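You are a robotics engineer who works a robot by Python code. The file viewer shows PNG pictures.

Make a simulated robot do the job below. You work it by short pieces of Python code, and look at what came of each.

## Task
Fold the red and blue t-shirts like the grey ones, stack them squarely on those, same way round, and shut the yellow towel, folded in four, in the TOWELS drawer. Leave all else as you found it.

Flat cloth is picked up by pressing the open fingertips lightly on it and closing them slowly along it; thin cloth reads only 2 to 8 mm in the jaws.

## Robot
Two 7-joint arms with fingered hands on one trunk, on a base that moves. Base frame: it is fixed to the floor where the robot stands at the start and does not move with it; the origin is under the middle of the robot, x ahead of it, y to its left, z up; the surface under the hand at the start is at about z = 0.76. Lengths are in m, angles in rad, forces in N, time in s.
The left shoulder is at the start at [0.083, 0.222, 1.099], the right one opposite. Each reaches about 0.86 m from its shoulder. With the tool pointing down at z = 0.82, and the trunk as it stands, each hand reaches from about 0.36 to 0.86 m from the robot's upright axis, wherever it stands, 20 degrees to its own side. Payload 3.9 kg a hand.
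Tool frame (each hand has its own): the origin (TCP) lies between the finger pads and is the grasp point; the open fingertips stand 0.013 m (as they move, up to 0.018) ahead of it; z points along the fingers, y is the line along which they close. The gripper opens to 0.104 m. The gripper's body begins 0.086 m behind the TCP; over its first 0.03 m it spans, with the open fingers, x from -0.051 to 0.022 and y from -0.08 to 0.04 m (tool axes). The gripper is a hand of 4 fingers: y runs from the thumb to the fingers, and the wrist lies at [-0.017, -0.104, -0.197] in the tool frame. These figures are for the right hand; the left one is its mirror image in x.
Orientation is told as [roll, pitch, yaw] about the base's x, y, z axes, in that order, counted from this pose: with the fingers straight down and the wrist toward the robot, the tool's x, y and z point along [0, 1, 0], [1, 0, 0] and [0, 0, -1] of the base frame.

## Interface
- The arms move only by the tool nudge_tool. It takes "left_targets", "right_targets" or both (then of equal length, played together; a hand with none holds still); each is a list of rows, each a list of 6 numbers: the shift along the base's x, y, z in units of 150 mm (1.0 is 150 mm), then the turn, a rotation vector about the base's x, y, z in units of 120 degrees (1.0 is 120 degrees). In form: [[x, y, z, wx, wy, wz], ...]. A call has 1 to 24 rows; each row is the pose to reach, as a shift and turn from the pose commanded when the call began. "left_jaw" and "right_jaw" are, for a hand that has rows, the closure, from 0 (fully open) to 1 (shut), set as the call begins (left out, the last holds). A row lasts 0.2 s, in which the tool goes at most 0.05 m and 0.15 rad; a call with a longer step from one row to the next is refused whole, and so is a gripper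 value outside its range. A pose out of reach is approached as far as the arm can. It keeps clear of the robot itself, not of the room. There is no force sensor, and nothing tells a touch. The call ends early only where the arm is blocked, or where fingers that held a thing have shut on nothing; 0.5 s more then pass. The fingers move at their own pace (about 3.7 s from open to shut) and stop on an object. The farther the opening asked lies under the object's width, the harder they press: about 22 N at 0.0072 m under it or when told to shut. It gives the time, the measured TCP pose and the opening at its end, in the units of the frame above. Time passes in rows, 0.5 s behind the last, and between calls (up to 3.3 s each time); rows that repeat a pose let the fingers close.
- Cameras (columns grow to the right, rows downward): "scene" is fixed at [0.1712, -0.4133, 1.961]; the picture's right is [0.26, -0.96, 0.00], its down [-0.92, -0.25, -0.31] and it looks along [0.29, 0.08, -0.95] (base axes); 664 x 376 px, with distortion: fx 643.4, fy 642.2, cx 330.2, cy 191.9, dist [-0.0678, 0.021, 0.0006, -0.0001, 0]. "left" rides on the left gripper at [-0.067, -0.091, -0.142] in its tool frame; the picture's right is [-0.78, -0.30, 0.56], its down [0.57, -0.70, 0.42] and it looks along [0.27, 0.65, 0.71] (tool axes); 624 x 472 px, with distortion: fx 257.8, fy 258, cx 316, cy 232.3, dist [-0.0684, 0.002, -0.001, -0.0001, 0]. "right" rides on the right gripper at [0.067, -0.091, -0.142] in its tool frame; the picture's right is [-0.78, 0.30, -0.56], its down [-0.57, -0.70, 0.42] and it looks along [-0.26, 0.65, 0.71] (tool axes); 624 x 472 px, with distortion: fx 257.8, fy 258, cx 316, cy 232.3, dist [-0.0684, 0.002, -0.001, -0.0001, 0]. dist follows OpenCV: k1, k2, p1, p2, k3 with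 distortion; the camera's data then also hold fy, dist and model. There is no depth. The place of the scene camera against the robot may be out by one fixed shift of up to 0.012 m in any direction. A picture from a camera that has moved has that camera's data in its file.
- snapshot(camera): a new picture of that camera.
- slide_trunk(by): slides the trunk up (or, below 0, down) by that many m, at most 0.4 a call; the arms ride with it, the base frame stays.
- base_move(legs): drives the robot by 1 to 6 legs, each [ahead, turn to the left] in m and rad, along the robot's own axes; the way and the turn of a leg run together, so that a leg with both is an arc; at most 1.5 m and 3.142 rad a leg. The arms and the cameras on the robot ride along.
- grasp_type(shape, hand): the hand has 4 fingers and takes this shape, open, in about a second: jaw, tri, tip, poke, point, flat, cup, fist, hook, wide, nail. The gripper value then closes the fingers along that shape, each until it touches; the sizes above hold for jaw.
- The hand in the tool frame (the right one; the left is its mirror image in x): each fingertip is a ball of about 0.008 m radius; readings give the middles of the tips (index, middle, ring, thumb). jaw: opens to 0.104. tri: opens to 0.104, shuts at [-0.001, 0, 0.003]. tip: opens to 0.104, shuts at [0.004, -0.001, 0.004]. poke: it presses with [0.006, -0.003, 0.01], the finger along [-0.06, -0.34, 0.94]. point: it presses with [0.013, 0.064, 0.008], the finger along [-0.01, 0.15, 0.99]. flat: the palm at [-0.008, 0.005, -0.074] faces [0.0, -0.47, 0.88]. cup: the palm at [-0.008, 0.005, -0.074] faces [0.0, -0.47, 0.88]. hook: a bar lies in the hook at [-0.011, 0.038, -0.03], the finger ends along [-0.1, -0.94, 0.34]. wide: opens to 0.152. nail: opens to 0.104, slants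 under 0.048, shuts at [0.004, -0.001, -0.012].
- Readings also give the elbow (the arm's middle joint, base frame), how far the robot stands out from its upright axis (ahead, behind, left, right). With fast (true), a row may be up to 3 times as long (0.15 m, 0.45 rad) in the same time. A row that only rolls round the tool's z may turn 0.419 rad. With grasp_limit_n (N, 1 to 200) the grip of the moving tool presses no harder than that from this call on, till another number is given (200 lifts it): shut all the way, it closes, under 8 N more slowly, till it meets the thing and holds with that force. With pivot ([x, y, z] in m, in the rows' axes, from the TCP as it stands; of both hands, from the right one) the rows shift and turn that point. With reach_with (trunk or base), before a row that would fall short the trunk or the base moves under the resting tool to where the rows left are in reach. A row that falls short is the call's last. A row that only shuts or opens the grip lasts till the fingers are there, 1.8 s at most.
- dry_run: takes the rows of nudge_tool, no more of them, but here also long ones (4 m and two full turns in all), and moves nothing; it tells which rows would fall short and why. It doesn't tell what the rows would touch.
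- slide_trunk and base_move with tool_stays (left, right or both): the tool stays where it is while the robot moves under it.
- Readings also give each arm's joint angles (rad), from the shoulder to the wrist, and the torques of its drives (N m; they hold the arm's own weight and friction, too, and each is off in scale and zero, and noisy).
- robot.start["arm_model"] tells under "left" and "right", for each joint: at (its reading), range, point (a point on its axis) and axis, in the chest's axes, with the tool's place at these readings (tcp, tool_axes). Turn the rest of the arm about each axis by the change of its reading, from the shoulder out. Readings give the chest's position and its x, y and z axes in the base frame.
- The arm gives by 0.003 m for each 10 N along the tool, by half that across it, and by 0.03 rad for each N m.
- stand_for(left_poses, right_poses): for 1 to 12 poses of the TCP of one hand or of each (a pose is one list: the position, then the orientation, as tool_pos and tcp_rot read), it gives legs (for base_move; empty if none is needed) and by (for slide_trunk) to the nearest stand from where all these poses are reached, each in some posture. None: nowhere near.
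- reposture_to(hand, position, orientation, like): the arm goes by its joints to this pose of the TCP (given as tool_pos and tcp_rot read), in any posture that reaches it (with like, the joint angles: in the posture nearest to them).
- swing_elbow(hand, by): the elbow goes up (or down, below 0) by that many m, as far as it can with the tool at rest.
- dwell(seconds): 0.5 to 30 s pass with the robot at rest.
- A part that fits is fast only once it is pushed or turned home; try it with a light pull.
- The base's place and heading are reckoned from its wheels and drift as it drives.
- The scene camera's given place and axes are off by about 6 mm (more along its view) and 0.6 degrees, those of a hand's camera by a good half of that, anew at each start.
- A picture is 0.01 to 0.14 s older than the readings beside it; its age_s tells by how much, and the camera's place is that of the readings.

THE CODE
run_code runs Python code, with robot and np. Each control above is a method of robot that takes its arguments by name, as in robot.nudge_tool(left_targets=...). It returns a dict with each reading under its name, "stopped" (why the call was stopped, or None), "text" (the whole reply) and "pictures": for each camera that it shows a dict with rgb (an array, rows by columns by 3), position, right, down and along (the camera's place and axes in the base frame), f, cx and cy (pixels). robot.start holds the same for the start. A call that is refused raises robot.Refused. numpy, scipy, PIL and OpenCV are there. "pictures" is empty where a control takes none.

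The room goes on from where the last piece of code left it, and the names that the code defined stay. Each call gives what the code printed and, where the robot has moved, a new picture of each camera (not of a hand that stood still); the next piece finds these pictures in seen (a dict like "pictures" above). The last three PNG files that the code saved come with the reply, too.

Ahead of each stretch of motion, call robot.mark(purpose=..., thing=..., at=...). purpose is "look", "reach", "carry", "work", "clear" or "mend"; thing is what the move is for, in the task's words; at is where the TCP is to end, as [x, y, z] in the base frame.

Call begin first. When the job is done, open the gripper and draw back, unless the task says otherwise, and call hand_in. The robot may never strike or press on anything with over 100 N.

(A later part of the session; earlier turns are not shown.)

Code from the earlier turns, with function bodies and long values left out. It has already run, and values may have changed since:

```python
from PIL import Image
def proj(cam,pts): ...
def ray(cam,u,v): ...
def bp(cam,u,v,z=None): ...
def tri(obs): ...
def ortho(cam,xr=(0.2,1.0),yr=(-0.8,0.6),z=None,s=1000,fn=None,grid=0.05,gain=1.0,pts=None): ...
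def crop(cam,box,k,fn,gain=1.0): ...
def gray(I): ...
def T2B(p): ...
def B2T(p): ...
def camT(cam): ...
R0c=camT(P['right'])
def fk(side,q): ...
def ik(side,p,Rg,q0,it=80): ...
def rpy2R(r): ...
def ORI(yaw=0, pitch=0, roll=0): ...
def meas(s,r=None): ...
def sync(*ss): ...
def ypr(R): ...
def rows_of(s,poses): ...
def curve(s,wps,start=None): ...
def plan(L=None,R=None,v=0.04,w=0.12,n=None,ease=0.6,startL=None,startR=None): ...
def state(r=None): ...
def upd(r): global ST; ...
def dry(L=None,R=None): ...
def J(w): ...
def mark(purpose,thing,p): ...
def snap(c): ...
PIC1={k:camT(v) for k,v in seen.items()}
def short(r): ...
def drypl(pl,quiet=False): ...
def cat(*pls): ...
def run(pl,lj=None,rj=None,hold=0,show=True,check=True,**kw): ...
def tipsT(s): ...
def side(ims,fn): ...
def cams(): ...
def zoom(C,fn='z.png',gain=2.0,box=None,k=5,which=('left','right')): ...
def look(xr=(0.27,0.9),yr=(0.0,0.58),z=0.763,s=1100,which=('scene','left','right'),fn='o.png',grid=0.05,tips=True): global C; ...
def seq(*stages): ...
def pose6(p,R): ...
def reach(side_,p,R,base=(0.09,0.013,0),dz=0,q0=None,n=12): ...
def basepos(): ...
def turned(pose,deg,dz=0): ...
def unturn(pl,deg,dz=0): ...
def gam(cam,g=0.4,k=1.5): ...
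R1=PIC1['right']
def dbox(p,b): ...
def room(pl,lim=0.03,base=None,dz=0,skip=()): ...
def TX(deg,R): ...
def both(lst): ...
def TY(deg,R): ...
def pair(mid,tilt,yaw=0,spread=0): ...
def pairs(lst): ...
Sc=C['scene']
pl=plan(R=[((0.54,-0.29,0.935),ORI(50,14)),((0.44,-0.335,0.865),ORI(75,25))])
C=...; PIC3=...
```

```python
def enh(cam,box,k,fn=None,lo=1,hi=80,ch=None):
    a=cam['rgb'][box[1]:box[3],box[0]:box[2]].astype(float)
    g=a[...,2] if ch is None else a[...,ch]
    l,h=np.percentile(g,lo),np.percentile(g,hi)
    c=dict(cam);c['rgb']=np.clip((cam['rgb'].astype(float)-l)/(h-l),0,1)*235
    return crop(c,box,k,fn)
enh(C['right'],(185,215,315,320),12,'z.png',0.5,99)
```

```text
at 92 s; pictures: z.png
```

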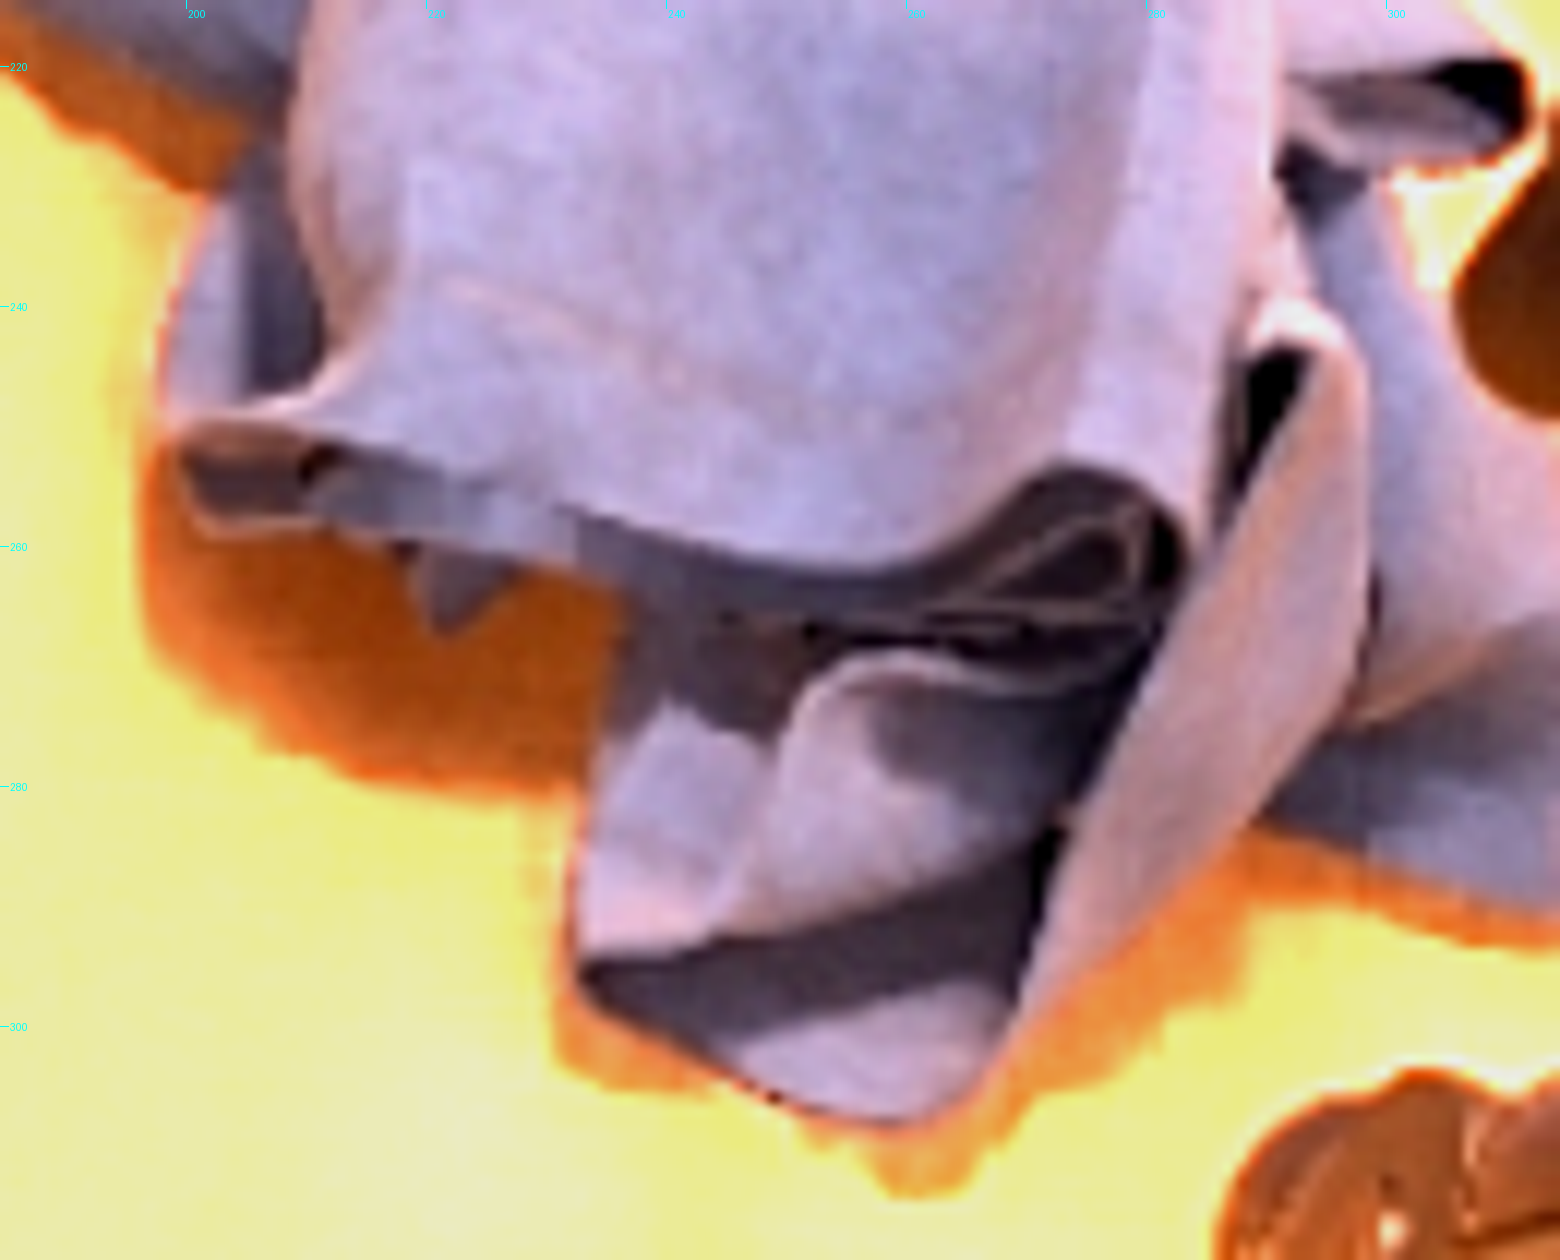

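```python
R3=PIC3['right'];S3=PIC3['scene']
print('corner',tri([(R3,199,253),(S3,304,291.5),(R1,130,389.5)]))
print('Vtip',tri([(R3,232.5,296),(S3,327.5,280),(R1,183.5,370)]))
print('under point',bp(R3,222,266.5,0.763),bp(R3,222,266.5,0.775),' Vpiece edge',bp(R3,236,265,0.77))
print('top wall',tri([(R3,217,240),(R1,132,381)]))
cL=np.array([0.391,-0.242,0.777]);oL=ORI(-120,0)
pl=plan(L=[((0.52,-0.08,0.91),ORI(-75,5)),(cL+[0.0,0.0,0.075],oL)],R=[((0.445,-0.38,0.88),ORI(75,25)),((0.445,-0.41,0.89),ORI(75,25))])
room(pl);print(drypl(pl))
```

```text
corner (array([ 0.38539945, -0.25230037,  0.77782847]), [array([4.5, 2. ]), array([-1.4,  1.7]), array([-0.4,  1. ])])
Vtip (array([ 0.4267582 , -0.28162154,  0.76889442]), [array([2.2, 1.3]), array([-0.8,  0.7]), array([-0.4,  0.5])])
under point [ 0.41141158 -0.24073198  0.763     ] [ 0.40684844 -0.25423364  0.775     ]  Vpiece edge [ 0.42415481 -0.23777341  0.77      ]
top wall (array([ 0.39081966, -0.24713618,  0.79710254]), [array([1.6, 1. ]), array([-1.9,  1.5])])
True
at 92 s; pictures: scene
```

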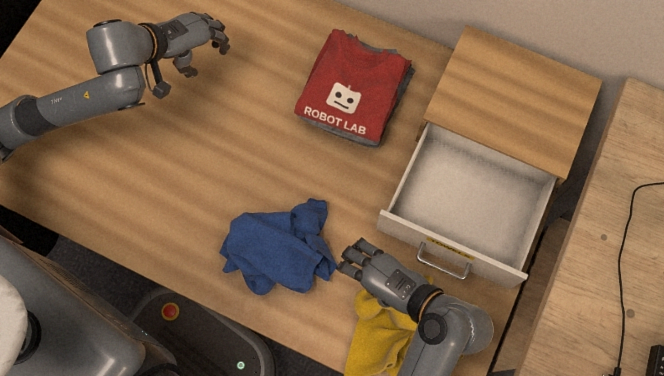

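```python
mark('reach','blue t-shirt',cL)
r=run(pl,lj=J(0.036));C=cams();PIC4=C
side([enh(C['left'],(230,170,560,460),3,None,0.5,99),enh(C['right'],(150,120,315,265),6,None,0.5,99)],'z.png')
tp=tipsT('left')
ortho(C['left'],xr=(0.3,0.55),yr=(-0.34,-0.05),z=0.78,s=3000,fn='o.png',gain=2.0,grid=0.02,pts=tp)
```

```text
rows 17
left at [ 0.3907 -0.2418  0.8521] [-119.9   -0.2   -0.1] err mm [-0.3  0.2  0.1] w 0.0354 elbow [0.443 0.171 0.929] 
   q [0.899, 0.218, -0.993, 1.965, 1.18, -1.391, -0.276] tq [8.83, -1.58, 6.2, 6.26, -0.64, 0.61, 0.08] 
   tips [[-0.0093, 0.0247, 0.0036], [0.0114, 0.0263, 0.0042], [0.0322, 0.0272, 0.0011], [0.0006, -0.0266, 0.0031]]
right at [ 0.4454 -0.4099  0.8898] [75.  25.3  0.1] err mm [ 0.4  0.1 -0.2] w 0.0451 elbow [ 0.09  -0.474  0.95 ] 
   q [-0.038, 1.016, 0.38, 1.815, 2.159, -1.688, -1.166] tq [7.67, 11.92, 6.88, 3.0, 0.54, 0.4, 0.16] 
   tips [[0.0088, 0.0302, 0.0042], [-0.0103, 0.0299, 0.0035], [-0.0321, 0.0311, 0.0002], [-0.0006, -0.0306, 0.003]]
t 95.7 stopped None chest [0.0886, -0.007, 1.0944] base [0.0857, -0.0064, -0.354]
at 96 s; pictures: scene, right, left, z.png, o.png
```

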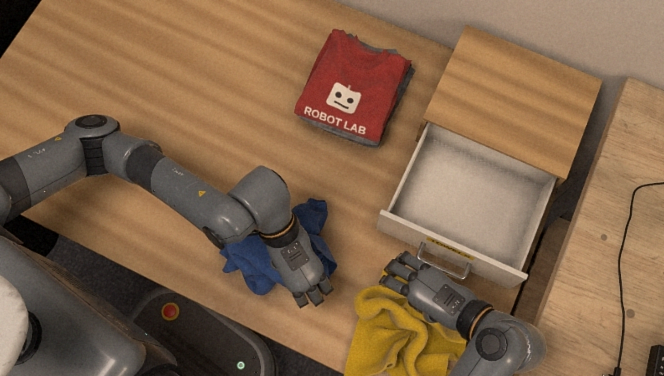

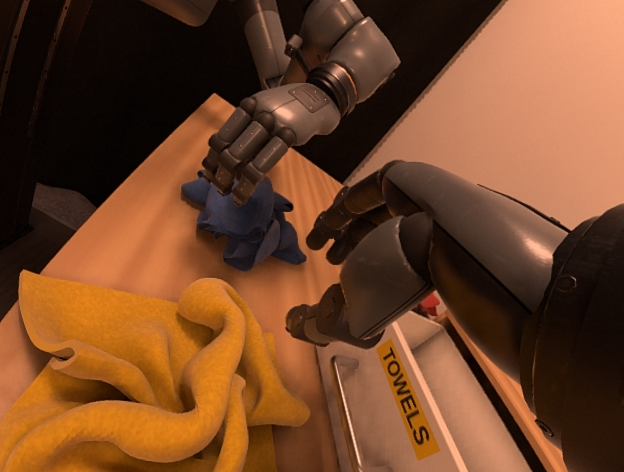

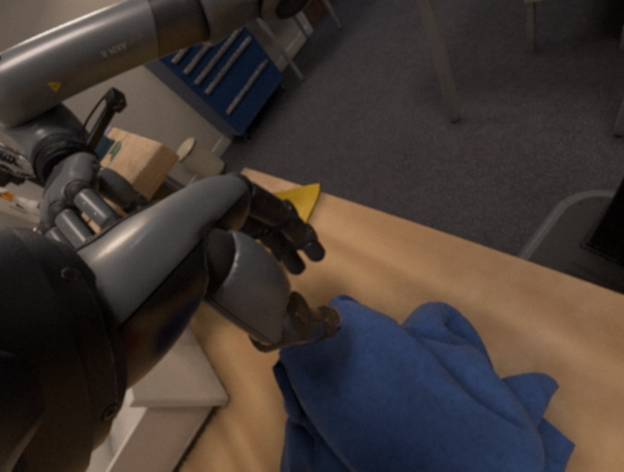

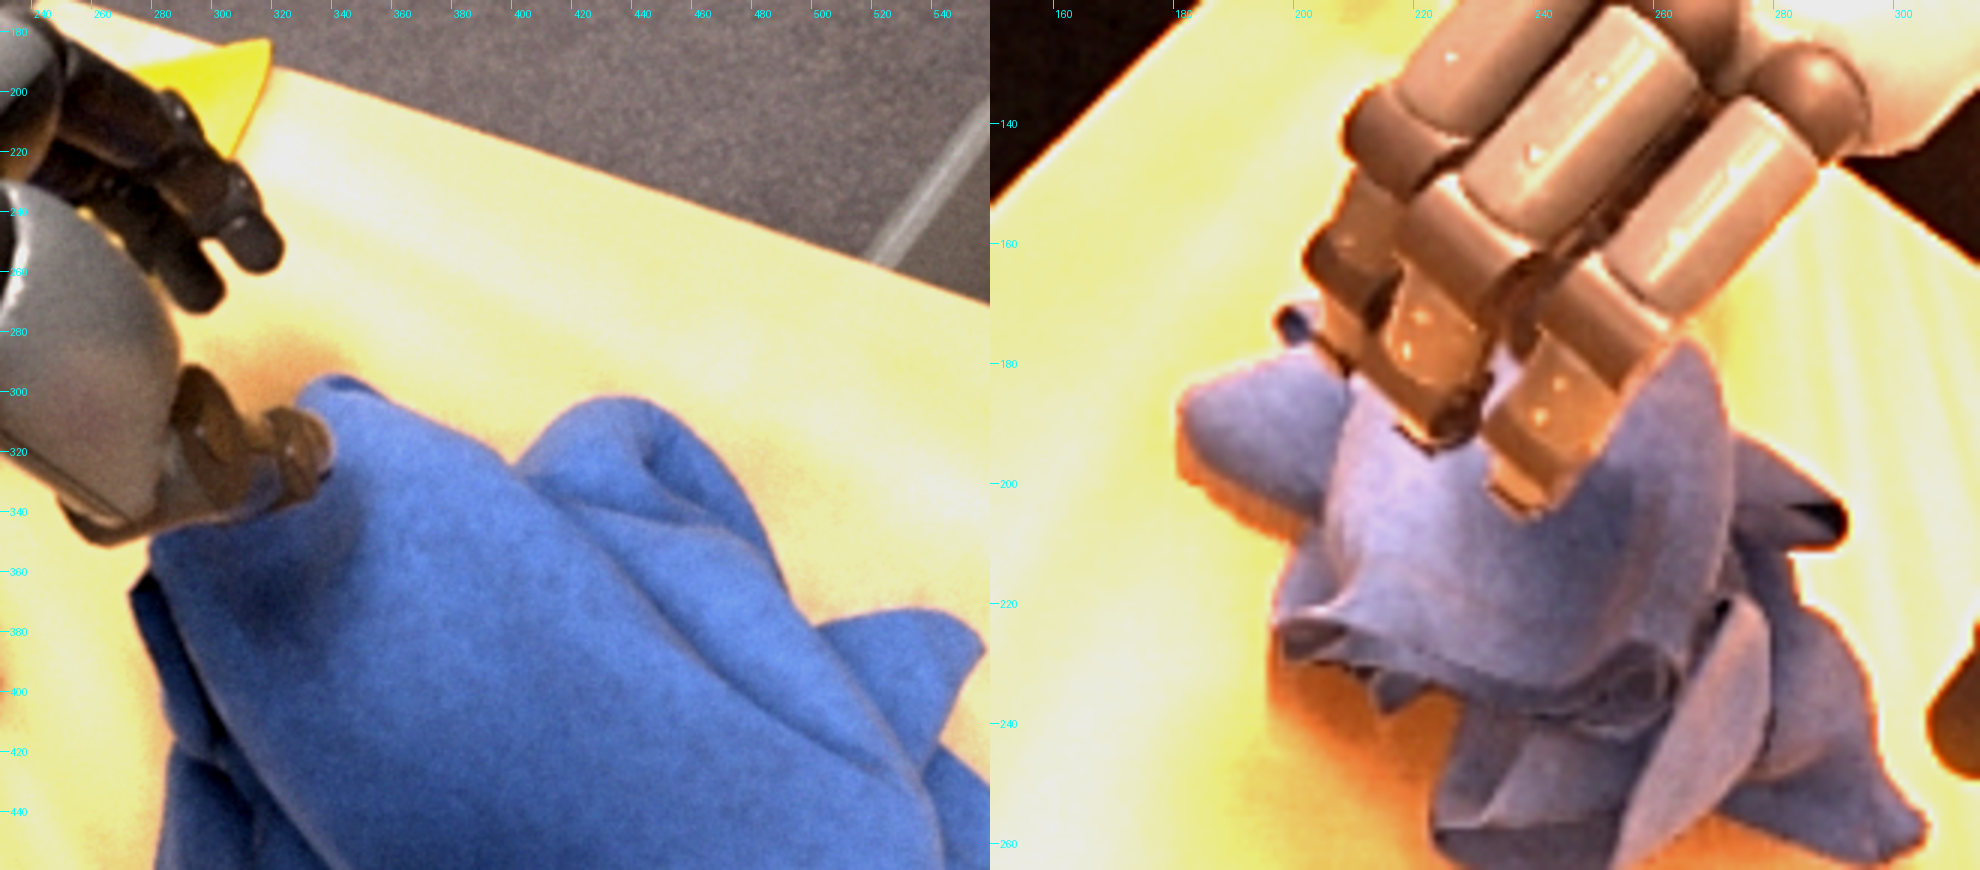

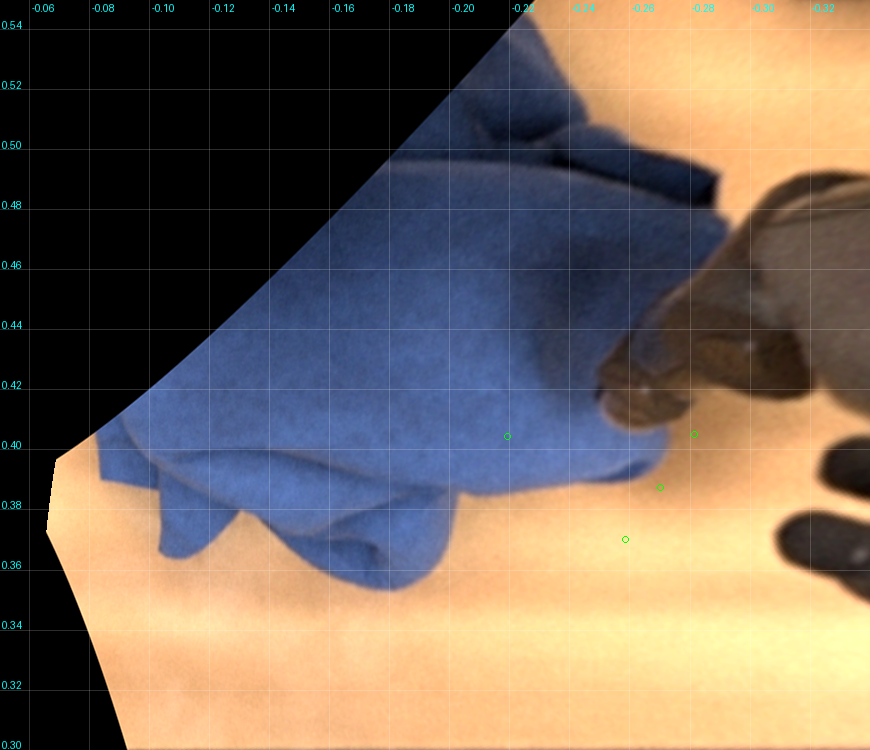

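```python
cL=np.array([0.395,-0.249,0.779])
mark('reach','blue t-shirt',cL)
r=run(plan(L=[(cL+[0,0,0.03],oL),(cL,oL)],v=0.025),show=False);print(meas('left')[0]-cL)
mark('work','blue t-shirt',(0.40,-0.12,0.93))
p0=plan(L=[(cL,oL)],n=6)
p1=plan(L=[((0.39,-0.24,0.84),ORI(-115,3)),((0.40,-0.11,0.93),ORI(-95,12))],v=0.03)
r=run(cat(p0,p1),lj=1);C=cams()
side([enh(C['left'],(200,150,560,460),3,None,0.5,99),enh(C['right'],(120,80,340,266),5,None,0.5,99)],'z.png')
```

```text
[-0.00000743 -0.00059944  0.0031    ]
rows 15
left at [ 0.3997 -0.1095  0.9305] [-94.9  12.4   0. ] err mm [-0.3  0.5  0.5] w 0.0 elbow [0.425 0.336 1.273] 
   q [2.128, 1.162, -2.224, 2.512, 0.251, -0.028, 1.408] tq [8.12, 1.95, 4.33, -1.72, 0.14, 0.25, -0.03] 
   tips [[-0.0069, 0.0033, 0.0044], [0.011, 0.0028, 0.0039], [0.029, -0.0005, 0.0009], [0.0009, -0.0104, 0.0025]]
right at [ 0.4449 -0.4097  0.8905] [75.  25.3  0.1] err mm [-0.1  0.3  0.5] w 0.0451 elbow [ 0.089 -0.476  0.953] 
   q [-0.045, 1.03, 0.375, 1.815, 2.171, -1.679, -1.171] tq [7.15, 12.25, 6.71, 2.92, 0.42, 0.42, 0.1] 
   tips [[0.0088, 0.0302, 0.0042], [-0.0103, 0.0299, 0.0035], [-0.0321, 0.0311, 0.0002], [-0.0006, -0.0306, 0.003]]
t 103.4 stopped None chest [0.0887, -0.0065, 1.0936] base [0.0857, -0.0064, -0.354]
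at 104 s; pictures: scene, left
```

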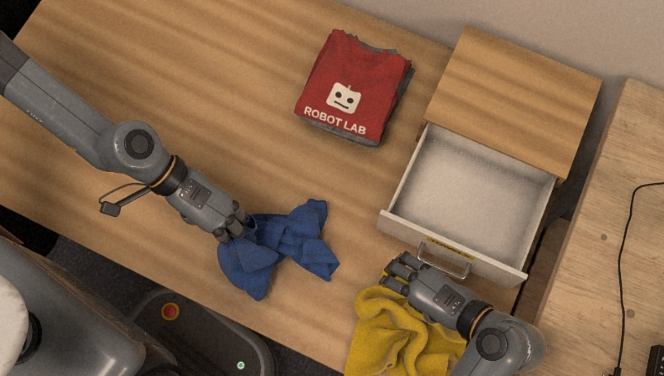

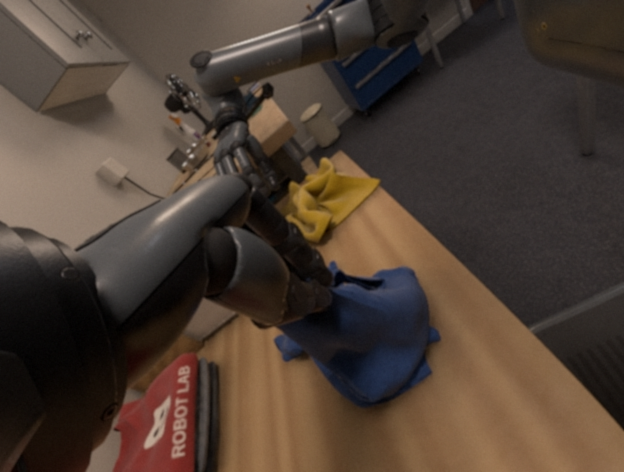

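```python
print(r['text'])
C=cams()
a=enh(C['left'],(240,200,480,420),4,None,0.5,99);b=enh(C['right'],(120,80,340,280),5,None,0.5,99)
def side(ims,fn):
    H=max(i.height for i in ims);W=sum(i.width for i in ims);I=Image.new('RGB',(W,H));x=0
    for i in ims:I.paste(i,(x,0));x+=i.width
    I.save(fn)
side([a,b],'z1.png')
crop(C['scene'],(190,170,360,320),7,'z2.png',1.6)
```

```text
clock: 103.4
left_tool_pos: [0.3743, -0.1779, 0.9305]
left_tcp_rot: [0.0, -0.217, -1.833]
left_width: 0.0
left_shape: jaw
left_fingertips: [[-0.0069, 0.0033, 0.0044], [0.011, 0.0028, 0.0039], [0.029, -0.0005, 0.0009], [0.0009, -0.0104, 0.0025]]
left_joint angles: [2.128, 1.162, -2.224, 2.512, 0.251, -0.028, 1.408]
left_joint torques: [8.12, 1.95, 4.33, -1.72, 0.14, 0.25, -0.03]
left_elbow: [0.4771, 0.2559, 1.2731]
right_tool_pos: [0.3662, -0.4814, 0.8905]
right_tcp_rot: [0.002, -0.441, 1.133]
right_width: 0.0451
right_shape: jaw
right_fingertips: [[0.0088, 0.0302, 0.0042], [-0.0103, 0.0299, 0.0035], [-0.0321, 0.0311, 0.0002], [-0.0006, -0.0306, 0.003]]
right_joint angles: [-0.045, 1.03, 0.375, 1.815, 2.171, -1.679, -1.171]
right_joint torques: [7.15, 12.25, 6.71, 2.92, 0.42, 0.42, 0.1]
right_elbow: [0.0037, -0.4842, 0.953]
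left joints allow a turn about the tool's z of: [6.283, 0.0]
trunk travel left (down, up): [-0.547, 0.393]
robot x, y, heading: [0.0857, -0.0064, -0.354]
stands out: [0.48, 0.24, 0.46, 0.58]
chest position: [0.0887, -0.0065, 1.0936]
chest axes: [[0.9372, -0.3489, 0.0002], [0.3489, 0.9372, -0.0003], [-0.0001, 0.0003, 1.0]]
at 104 s; pictures: z2.png
```

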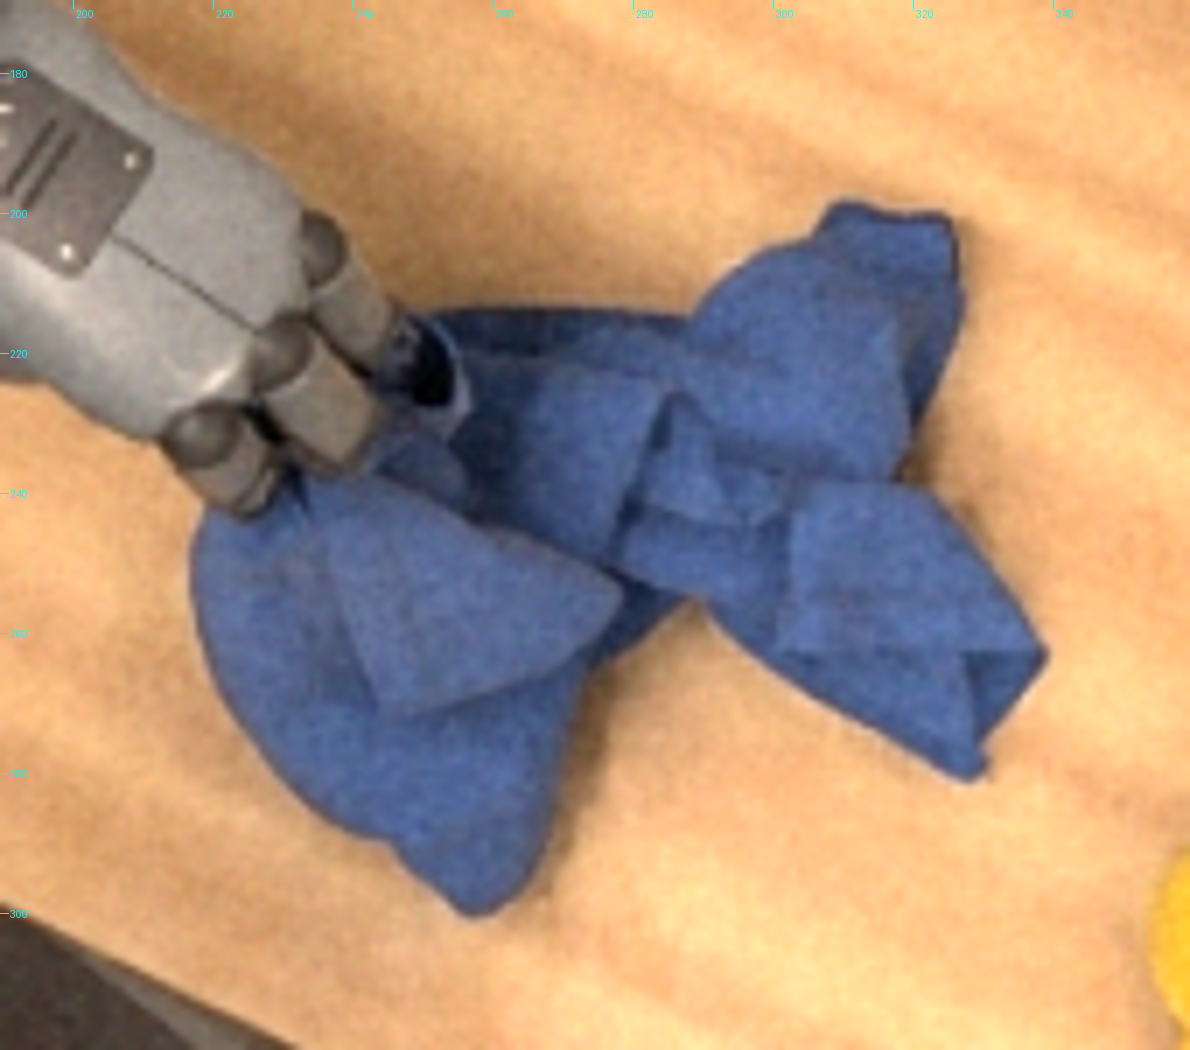

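```python
def side(ims,fn):
    H=max(i.height for i in ims);W=sum(i.width for i in ims);I=Image.new('RGB',(W,H));x=0
    for i in ims:I.paste(i,(x,0));x+=i.width
    if W>2000:I=I.resize((2000,int(H*2000/W)),Image.LANCZOS)
    I.save(fn)
a=enh(C['left'],(260,240,460,420),4,None,0.5,99);b=enh(C['right'],(170,100,330,280),7,None,0.5,99)
side([a,b],'z1.png')
```

```text
at 104 s; pictures: z1.png
```

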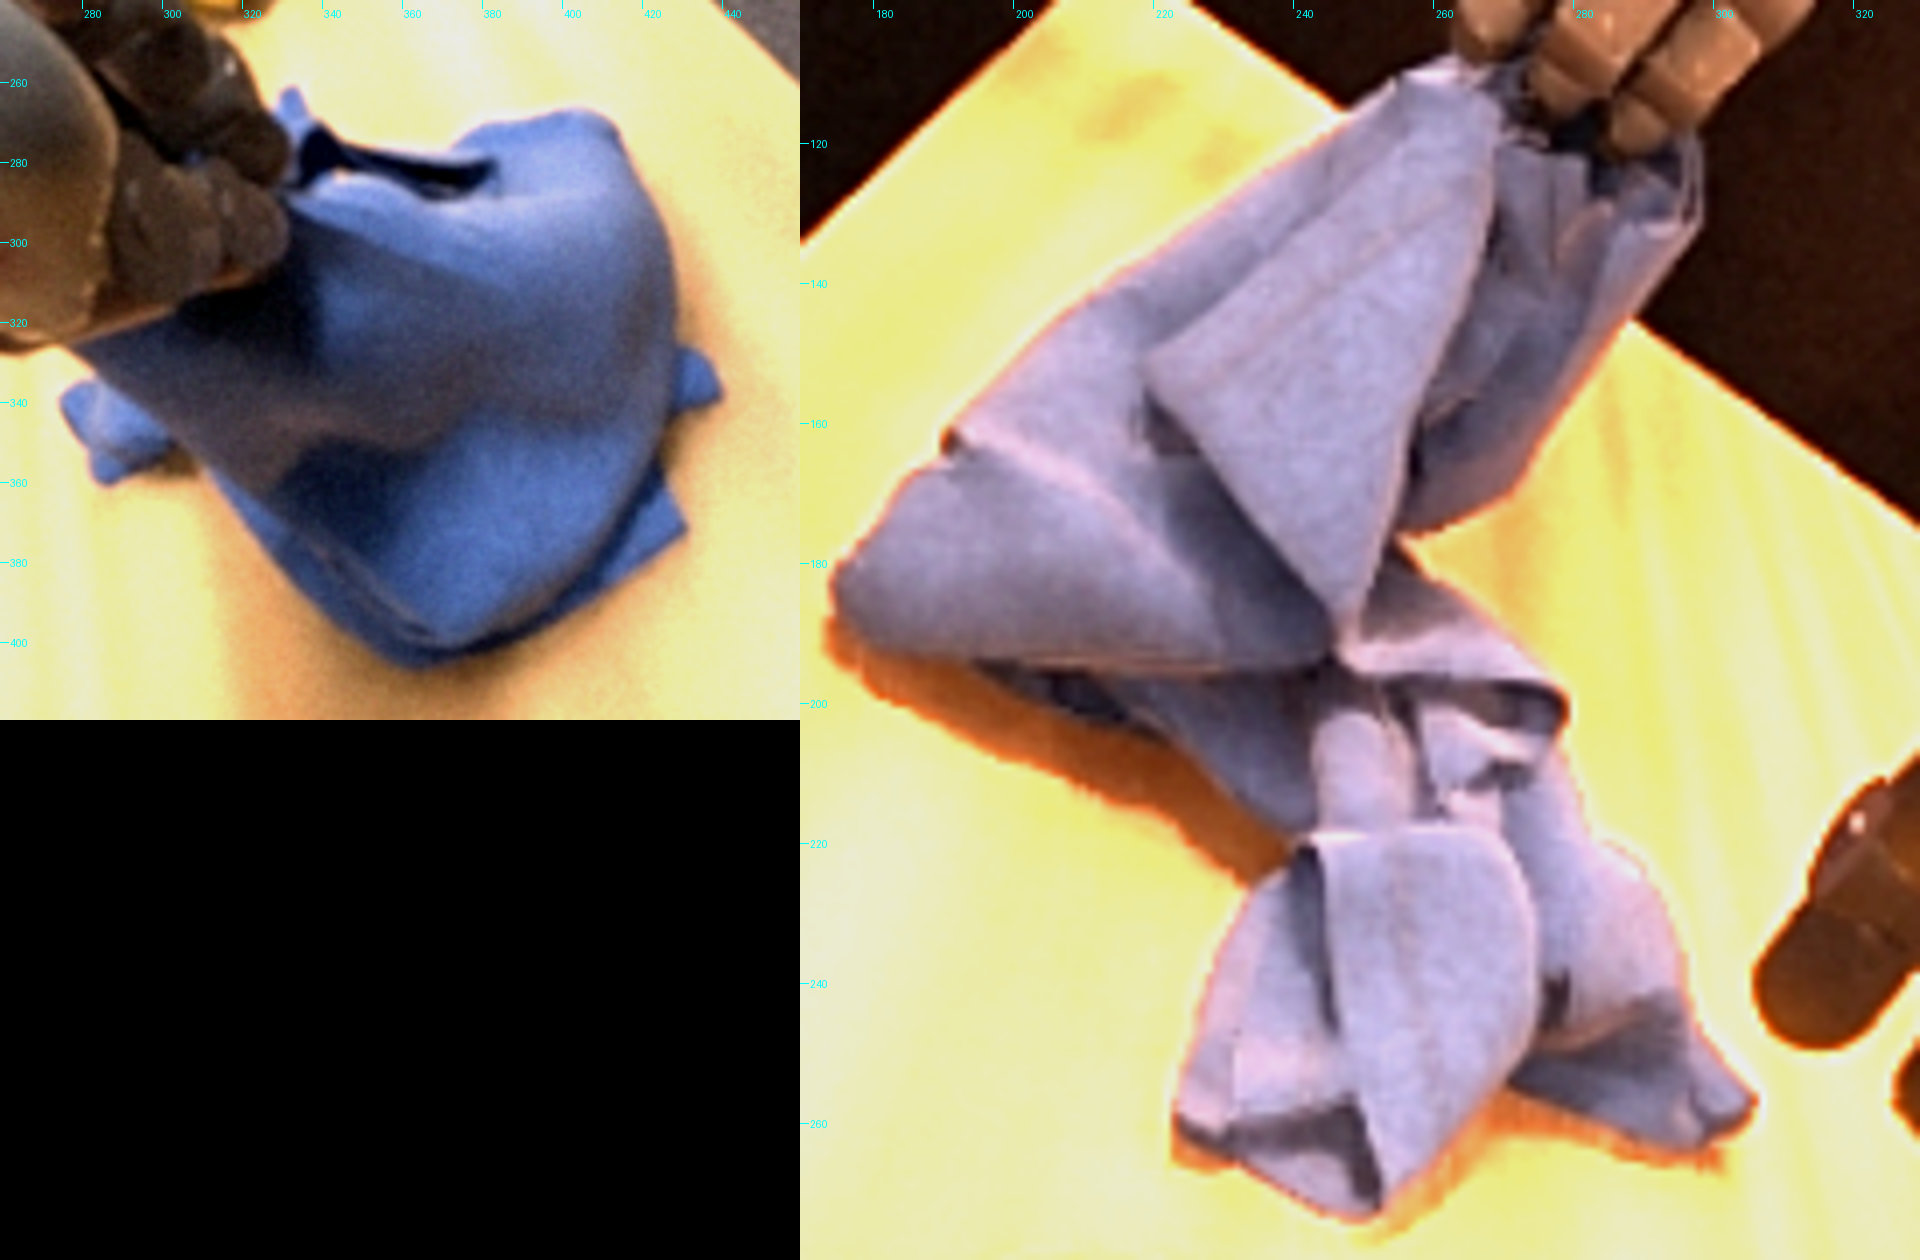

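```python
Sc=C['scene'];Rc=C['right']
A=tri([(Rc,218.5,152),(Sc,244.5,271.5)]);B=tri([(Rc,247,190),(Sc,278,254)]);D=tri([(Rc,262,112),(Sc,233,238)]);E=tri([(Rc,297,128),(Sc,255,228)])
for x in(A,B,D,E):print(np.round(x[0],3),x[1])
print(tipsT('left'))
```

```text
[ 0.366 -0.148  0.835] [array([1.7, 0.9]), array([-0.6,  1.3])]
[ 0.422 -0.185  0.822] [array([1.4, 0.7]), array([-0.7,  1. ])]
[ 0.394 -0.12   0.914] [array([4.7, 2.8]), array([-2.3,  4. ])]
[ 0.432 -0.15   0.929] [array([-1.3, -0.8]), array([ 0.8, -1. ])]
[[ 0.39246487 -0.11306574  0.92691368]
 [ 0.41034998 -0.11400819  0.92729431]
 [ 0.42861556 -0.11169871  0.92951346]
 [ 0.40141936 -0.09999823  0.9258195 ]]
at 104 s; pictures: none, as the robot has not moved
```

```python
pl=plan(L=[((0.49,-0.10,1.0),ORI(-85,25)),((0.57,-0.08,1.10),ORI(-70,50))],v=0.035)
room(pl)
if drypl(pl):
    mark('work','blue t-shirt',(0.57,-0.08,1.31))
    r=run(pl)
    r=upd(robot.slide_trunk(by=0.21));sync();state()
    C=cams()
```

```text
rows 9
left at [ 0.57   -0.0793  1.1009] [-70.  50.  -0.] err mm [0.  0.7 0.9] w 0.0 elbow [0.378 0.45  1.1  ] 
   q [0.855, 1.436, -0.852, 2.367, 0.199, -0.079, 1.346] tq [8.01, 5.37, 7.31, -0.13, -0.26, 0.29, 0.0] 
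   tips [[-0.0069, 0.0033, 0.0044], [0.011, 0.0028, 0.0039], [0.029, -0.0005, 0.0009], [0.0011, -0.0097, 0.0029]]
right at [ 0.4448 -0.4102  0.8899] [75.  25.3  0.1] err mm [-0.2 -0.2 -0.1] w 0.0451 elbow [ 0.089 -0.476  0.953] 
   q [-0.045, 1.03, 0.375, 1.815, 2.171, -1.679, -1.171] tq [7.51, 12.58, 6.9, 3.1, 0.54, 0.36, 0.18] 
   tips [[0.0088, 0.0302, 0.0042], [-0.0103, 0.0299, 0.0035], [-0.0321, 0.0311, 0.0002], [-0.0006, -0.0306, 0.003]]
t 106.0 stopped None chest [0.0887, -0.007, 1.0936] base [0.0856, -0.0064, -0.354]
left at [ 0.5704 -0.0804  1.31  ] [-70.   50.   -0.1] err mm [0. 0. 0.] w 0.0 elbow [0.379 0.449 1.31 ] 
   q [0.852, 1.428, -0.853, 2.363, 0.183, -0.08, 1.353] tq [8.41, 6.24, 6.78, 0.76, -0.01, 0.21, 0.14] 
   tips [[-0.0069, 0.0033, 0.0044], [0.011, 0.0028, 0.0039], [0.029, -0.0005, 0.0009], [0.0011, -0.0097, 0.0029]]
right at [ 0.4458 -0.4102  1.0989] [75.  25.3  0.1] err mm [0. 0. 0.] w 0.0451 elbow [ 0.089 -0.476  1.164] 
   q [-0.044, 1.028, 0.372, 1.812, 2.168, -1.677, -1.175] tq [7.91, 12.41, 7.22, 3.12, 0.58, 0.21, 0.2] 
   tips [[0.0088, 0.0302, 0.0042], [-0.0103, 0.0299, 0.0035], [-0.0321, 0.0311, 0.0002], [-0.0006, -0.0306, 0.003]]
t 109.1 stopped None chest [0.0888, -0.0072, 1.3051] base [0.0857, -0.0064, -0.354]
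at 109 s; pictures: scene, right, left
```

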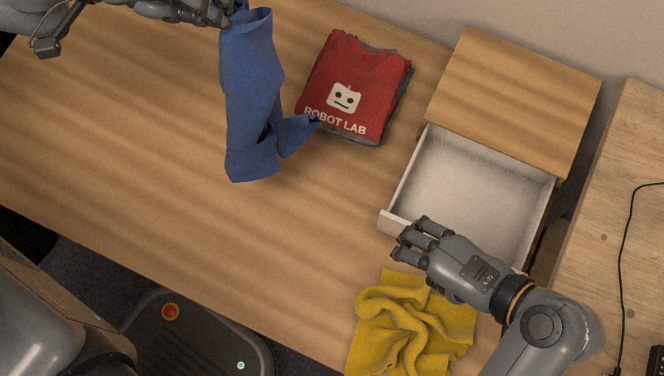

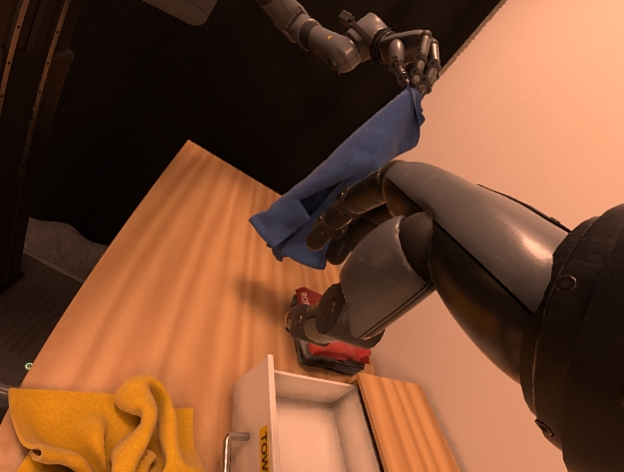

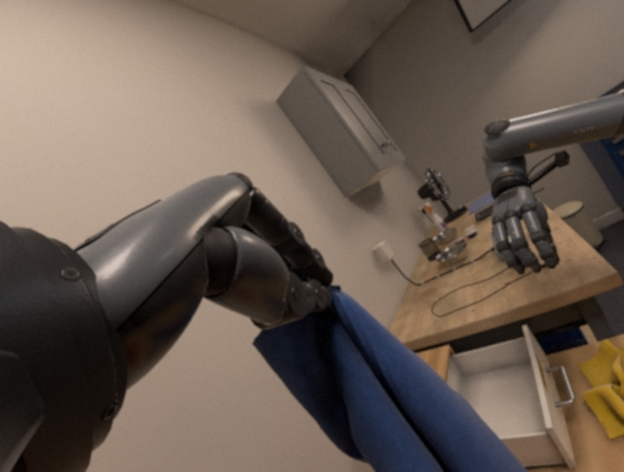

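```python
side([enh(C['scene'],(195,0,335,200),6,None,0.5,97),enh(C['right'],(235,60,455,280),5,None,0.5,70)],'z1.png')
enh(C['left'],(230,230,540,472),4,'z2.png',0.5,60)
```

```text
at 109 s; pictures: z1.png, z2.png
```

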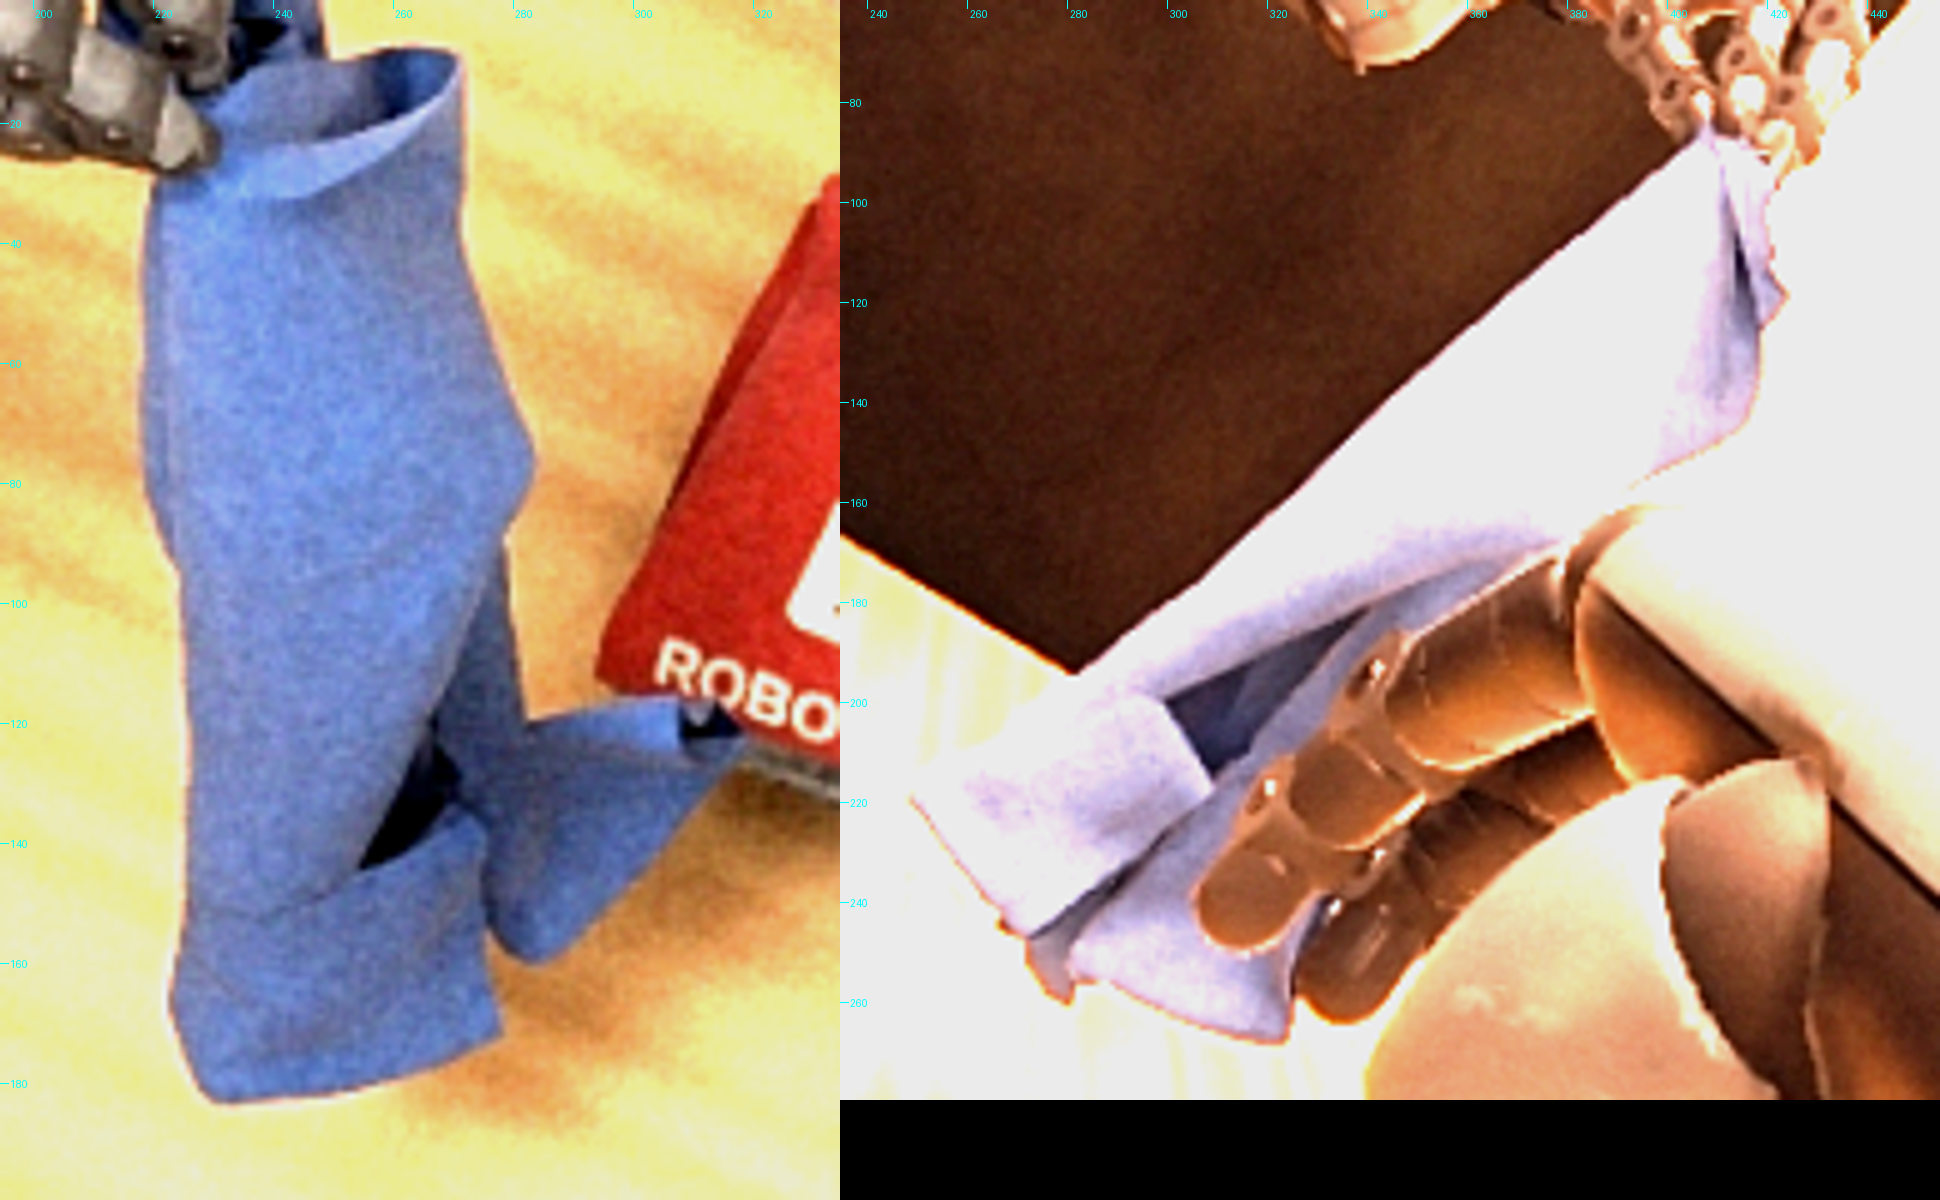

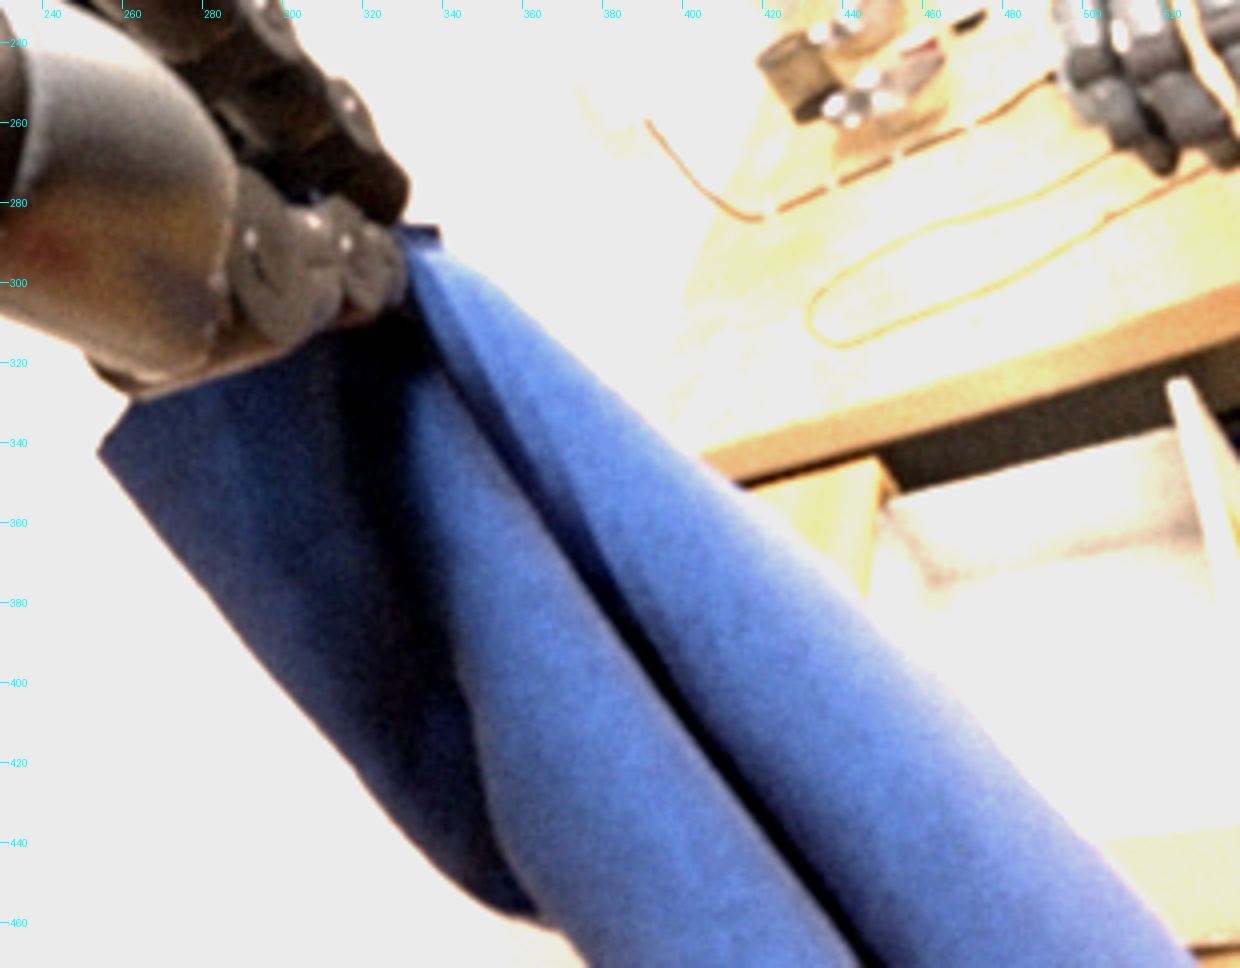

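```python
def enh(cam,box,k,fn=None):
    a=cam['rgb'][box[1]:box[3],box[0]:box[2]].astype(float)
    m=(a[...,2]>a[...,0]*0.95)&(a[...,2]>25)
    g=a[...,2][m] if m.sum()>50 else a[...,2]
    l,h=np.percentile(g,1)*0.7,np.percentile(g,99.5)
    c=dict(cam);c['rgb']=np.clip((cam['rgb'].astype(float)-l)/(h-l),0,1)*240
    return crop(c,box,k,fn)
enh(C['right'],(240,70,440,280),6,'z1.png');enh(C['scene'],(195,0,335,200),6,'z2.png')
```

```text
at 109 s; pictures: z1.png, z2.png
```

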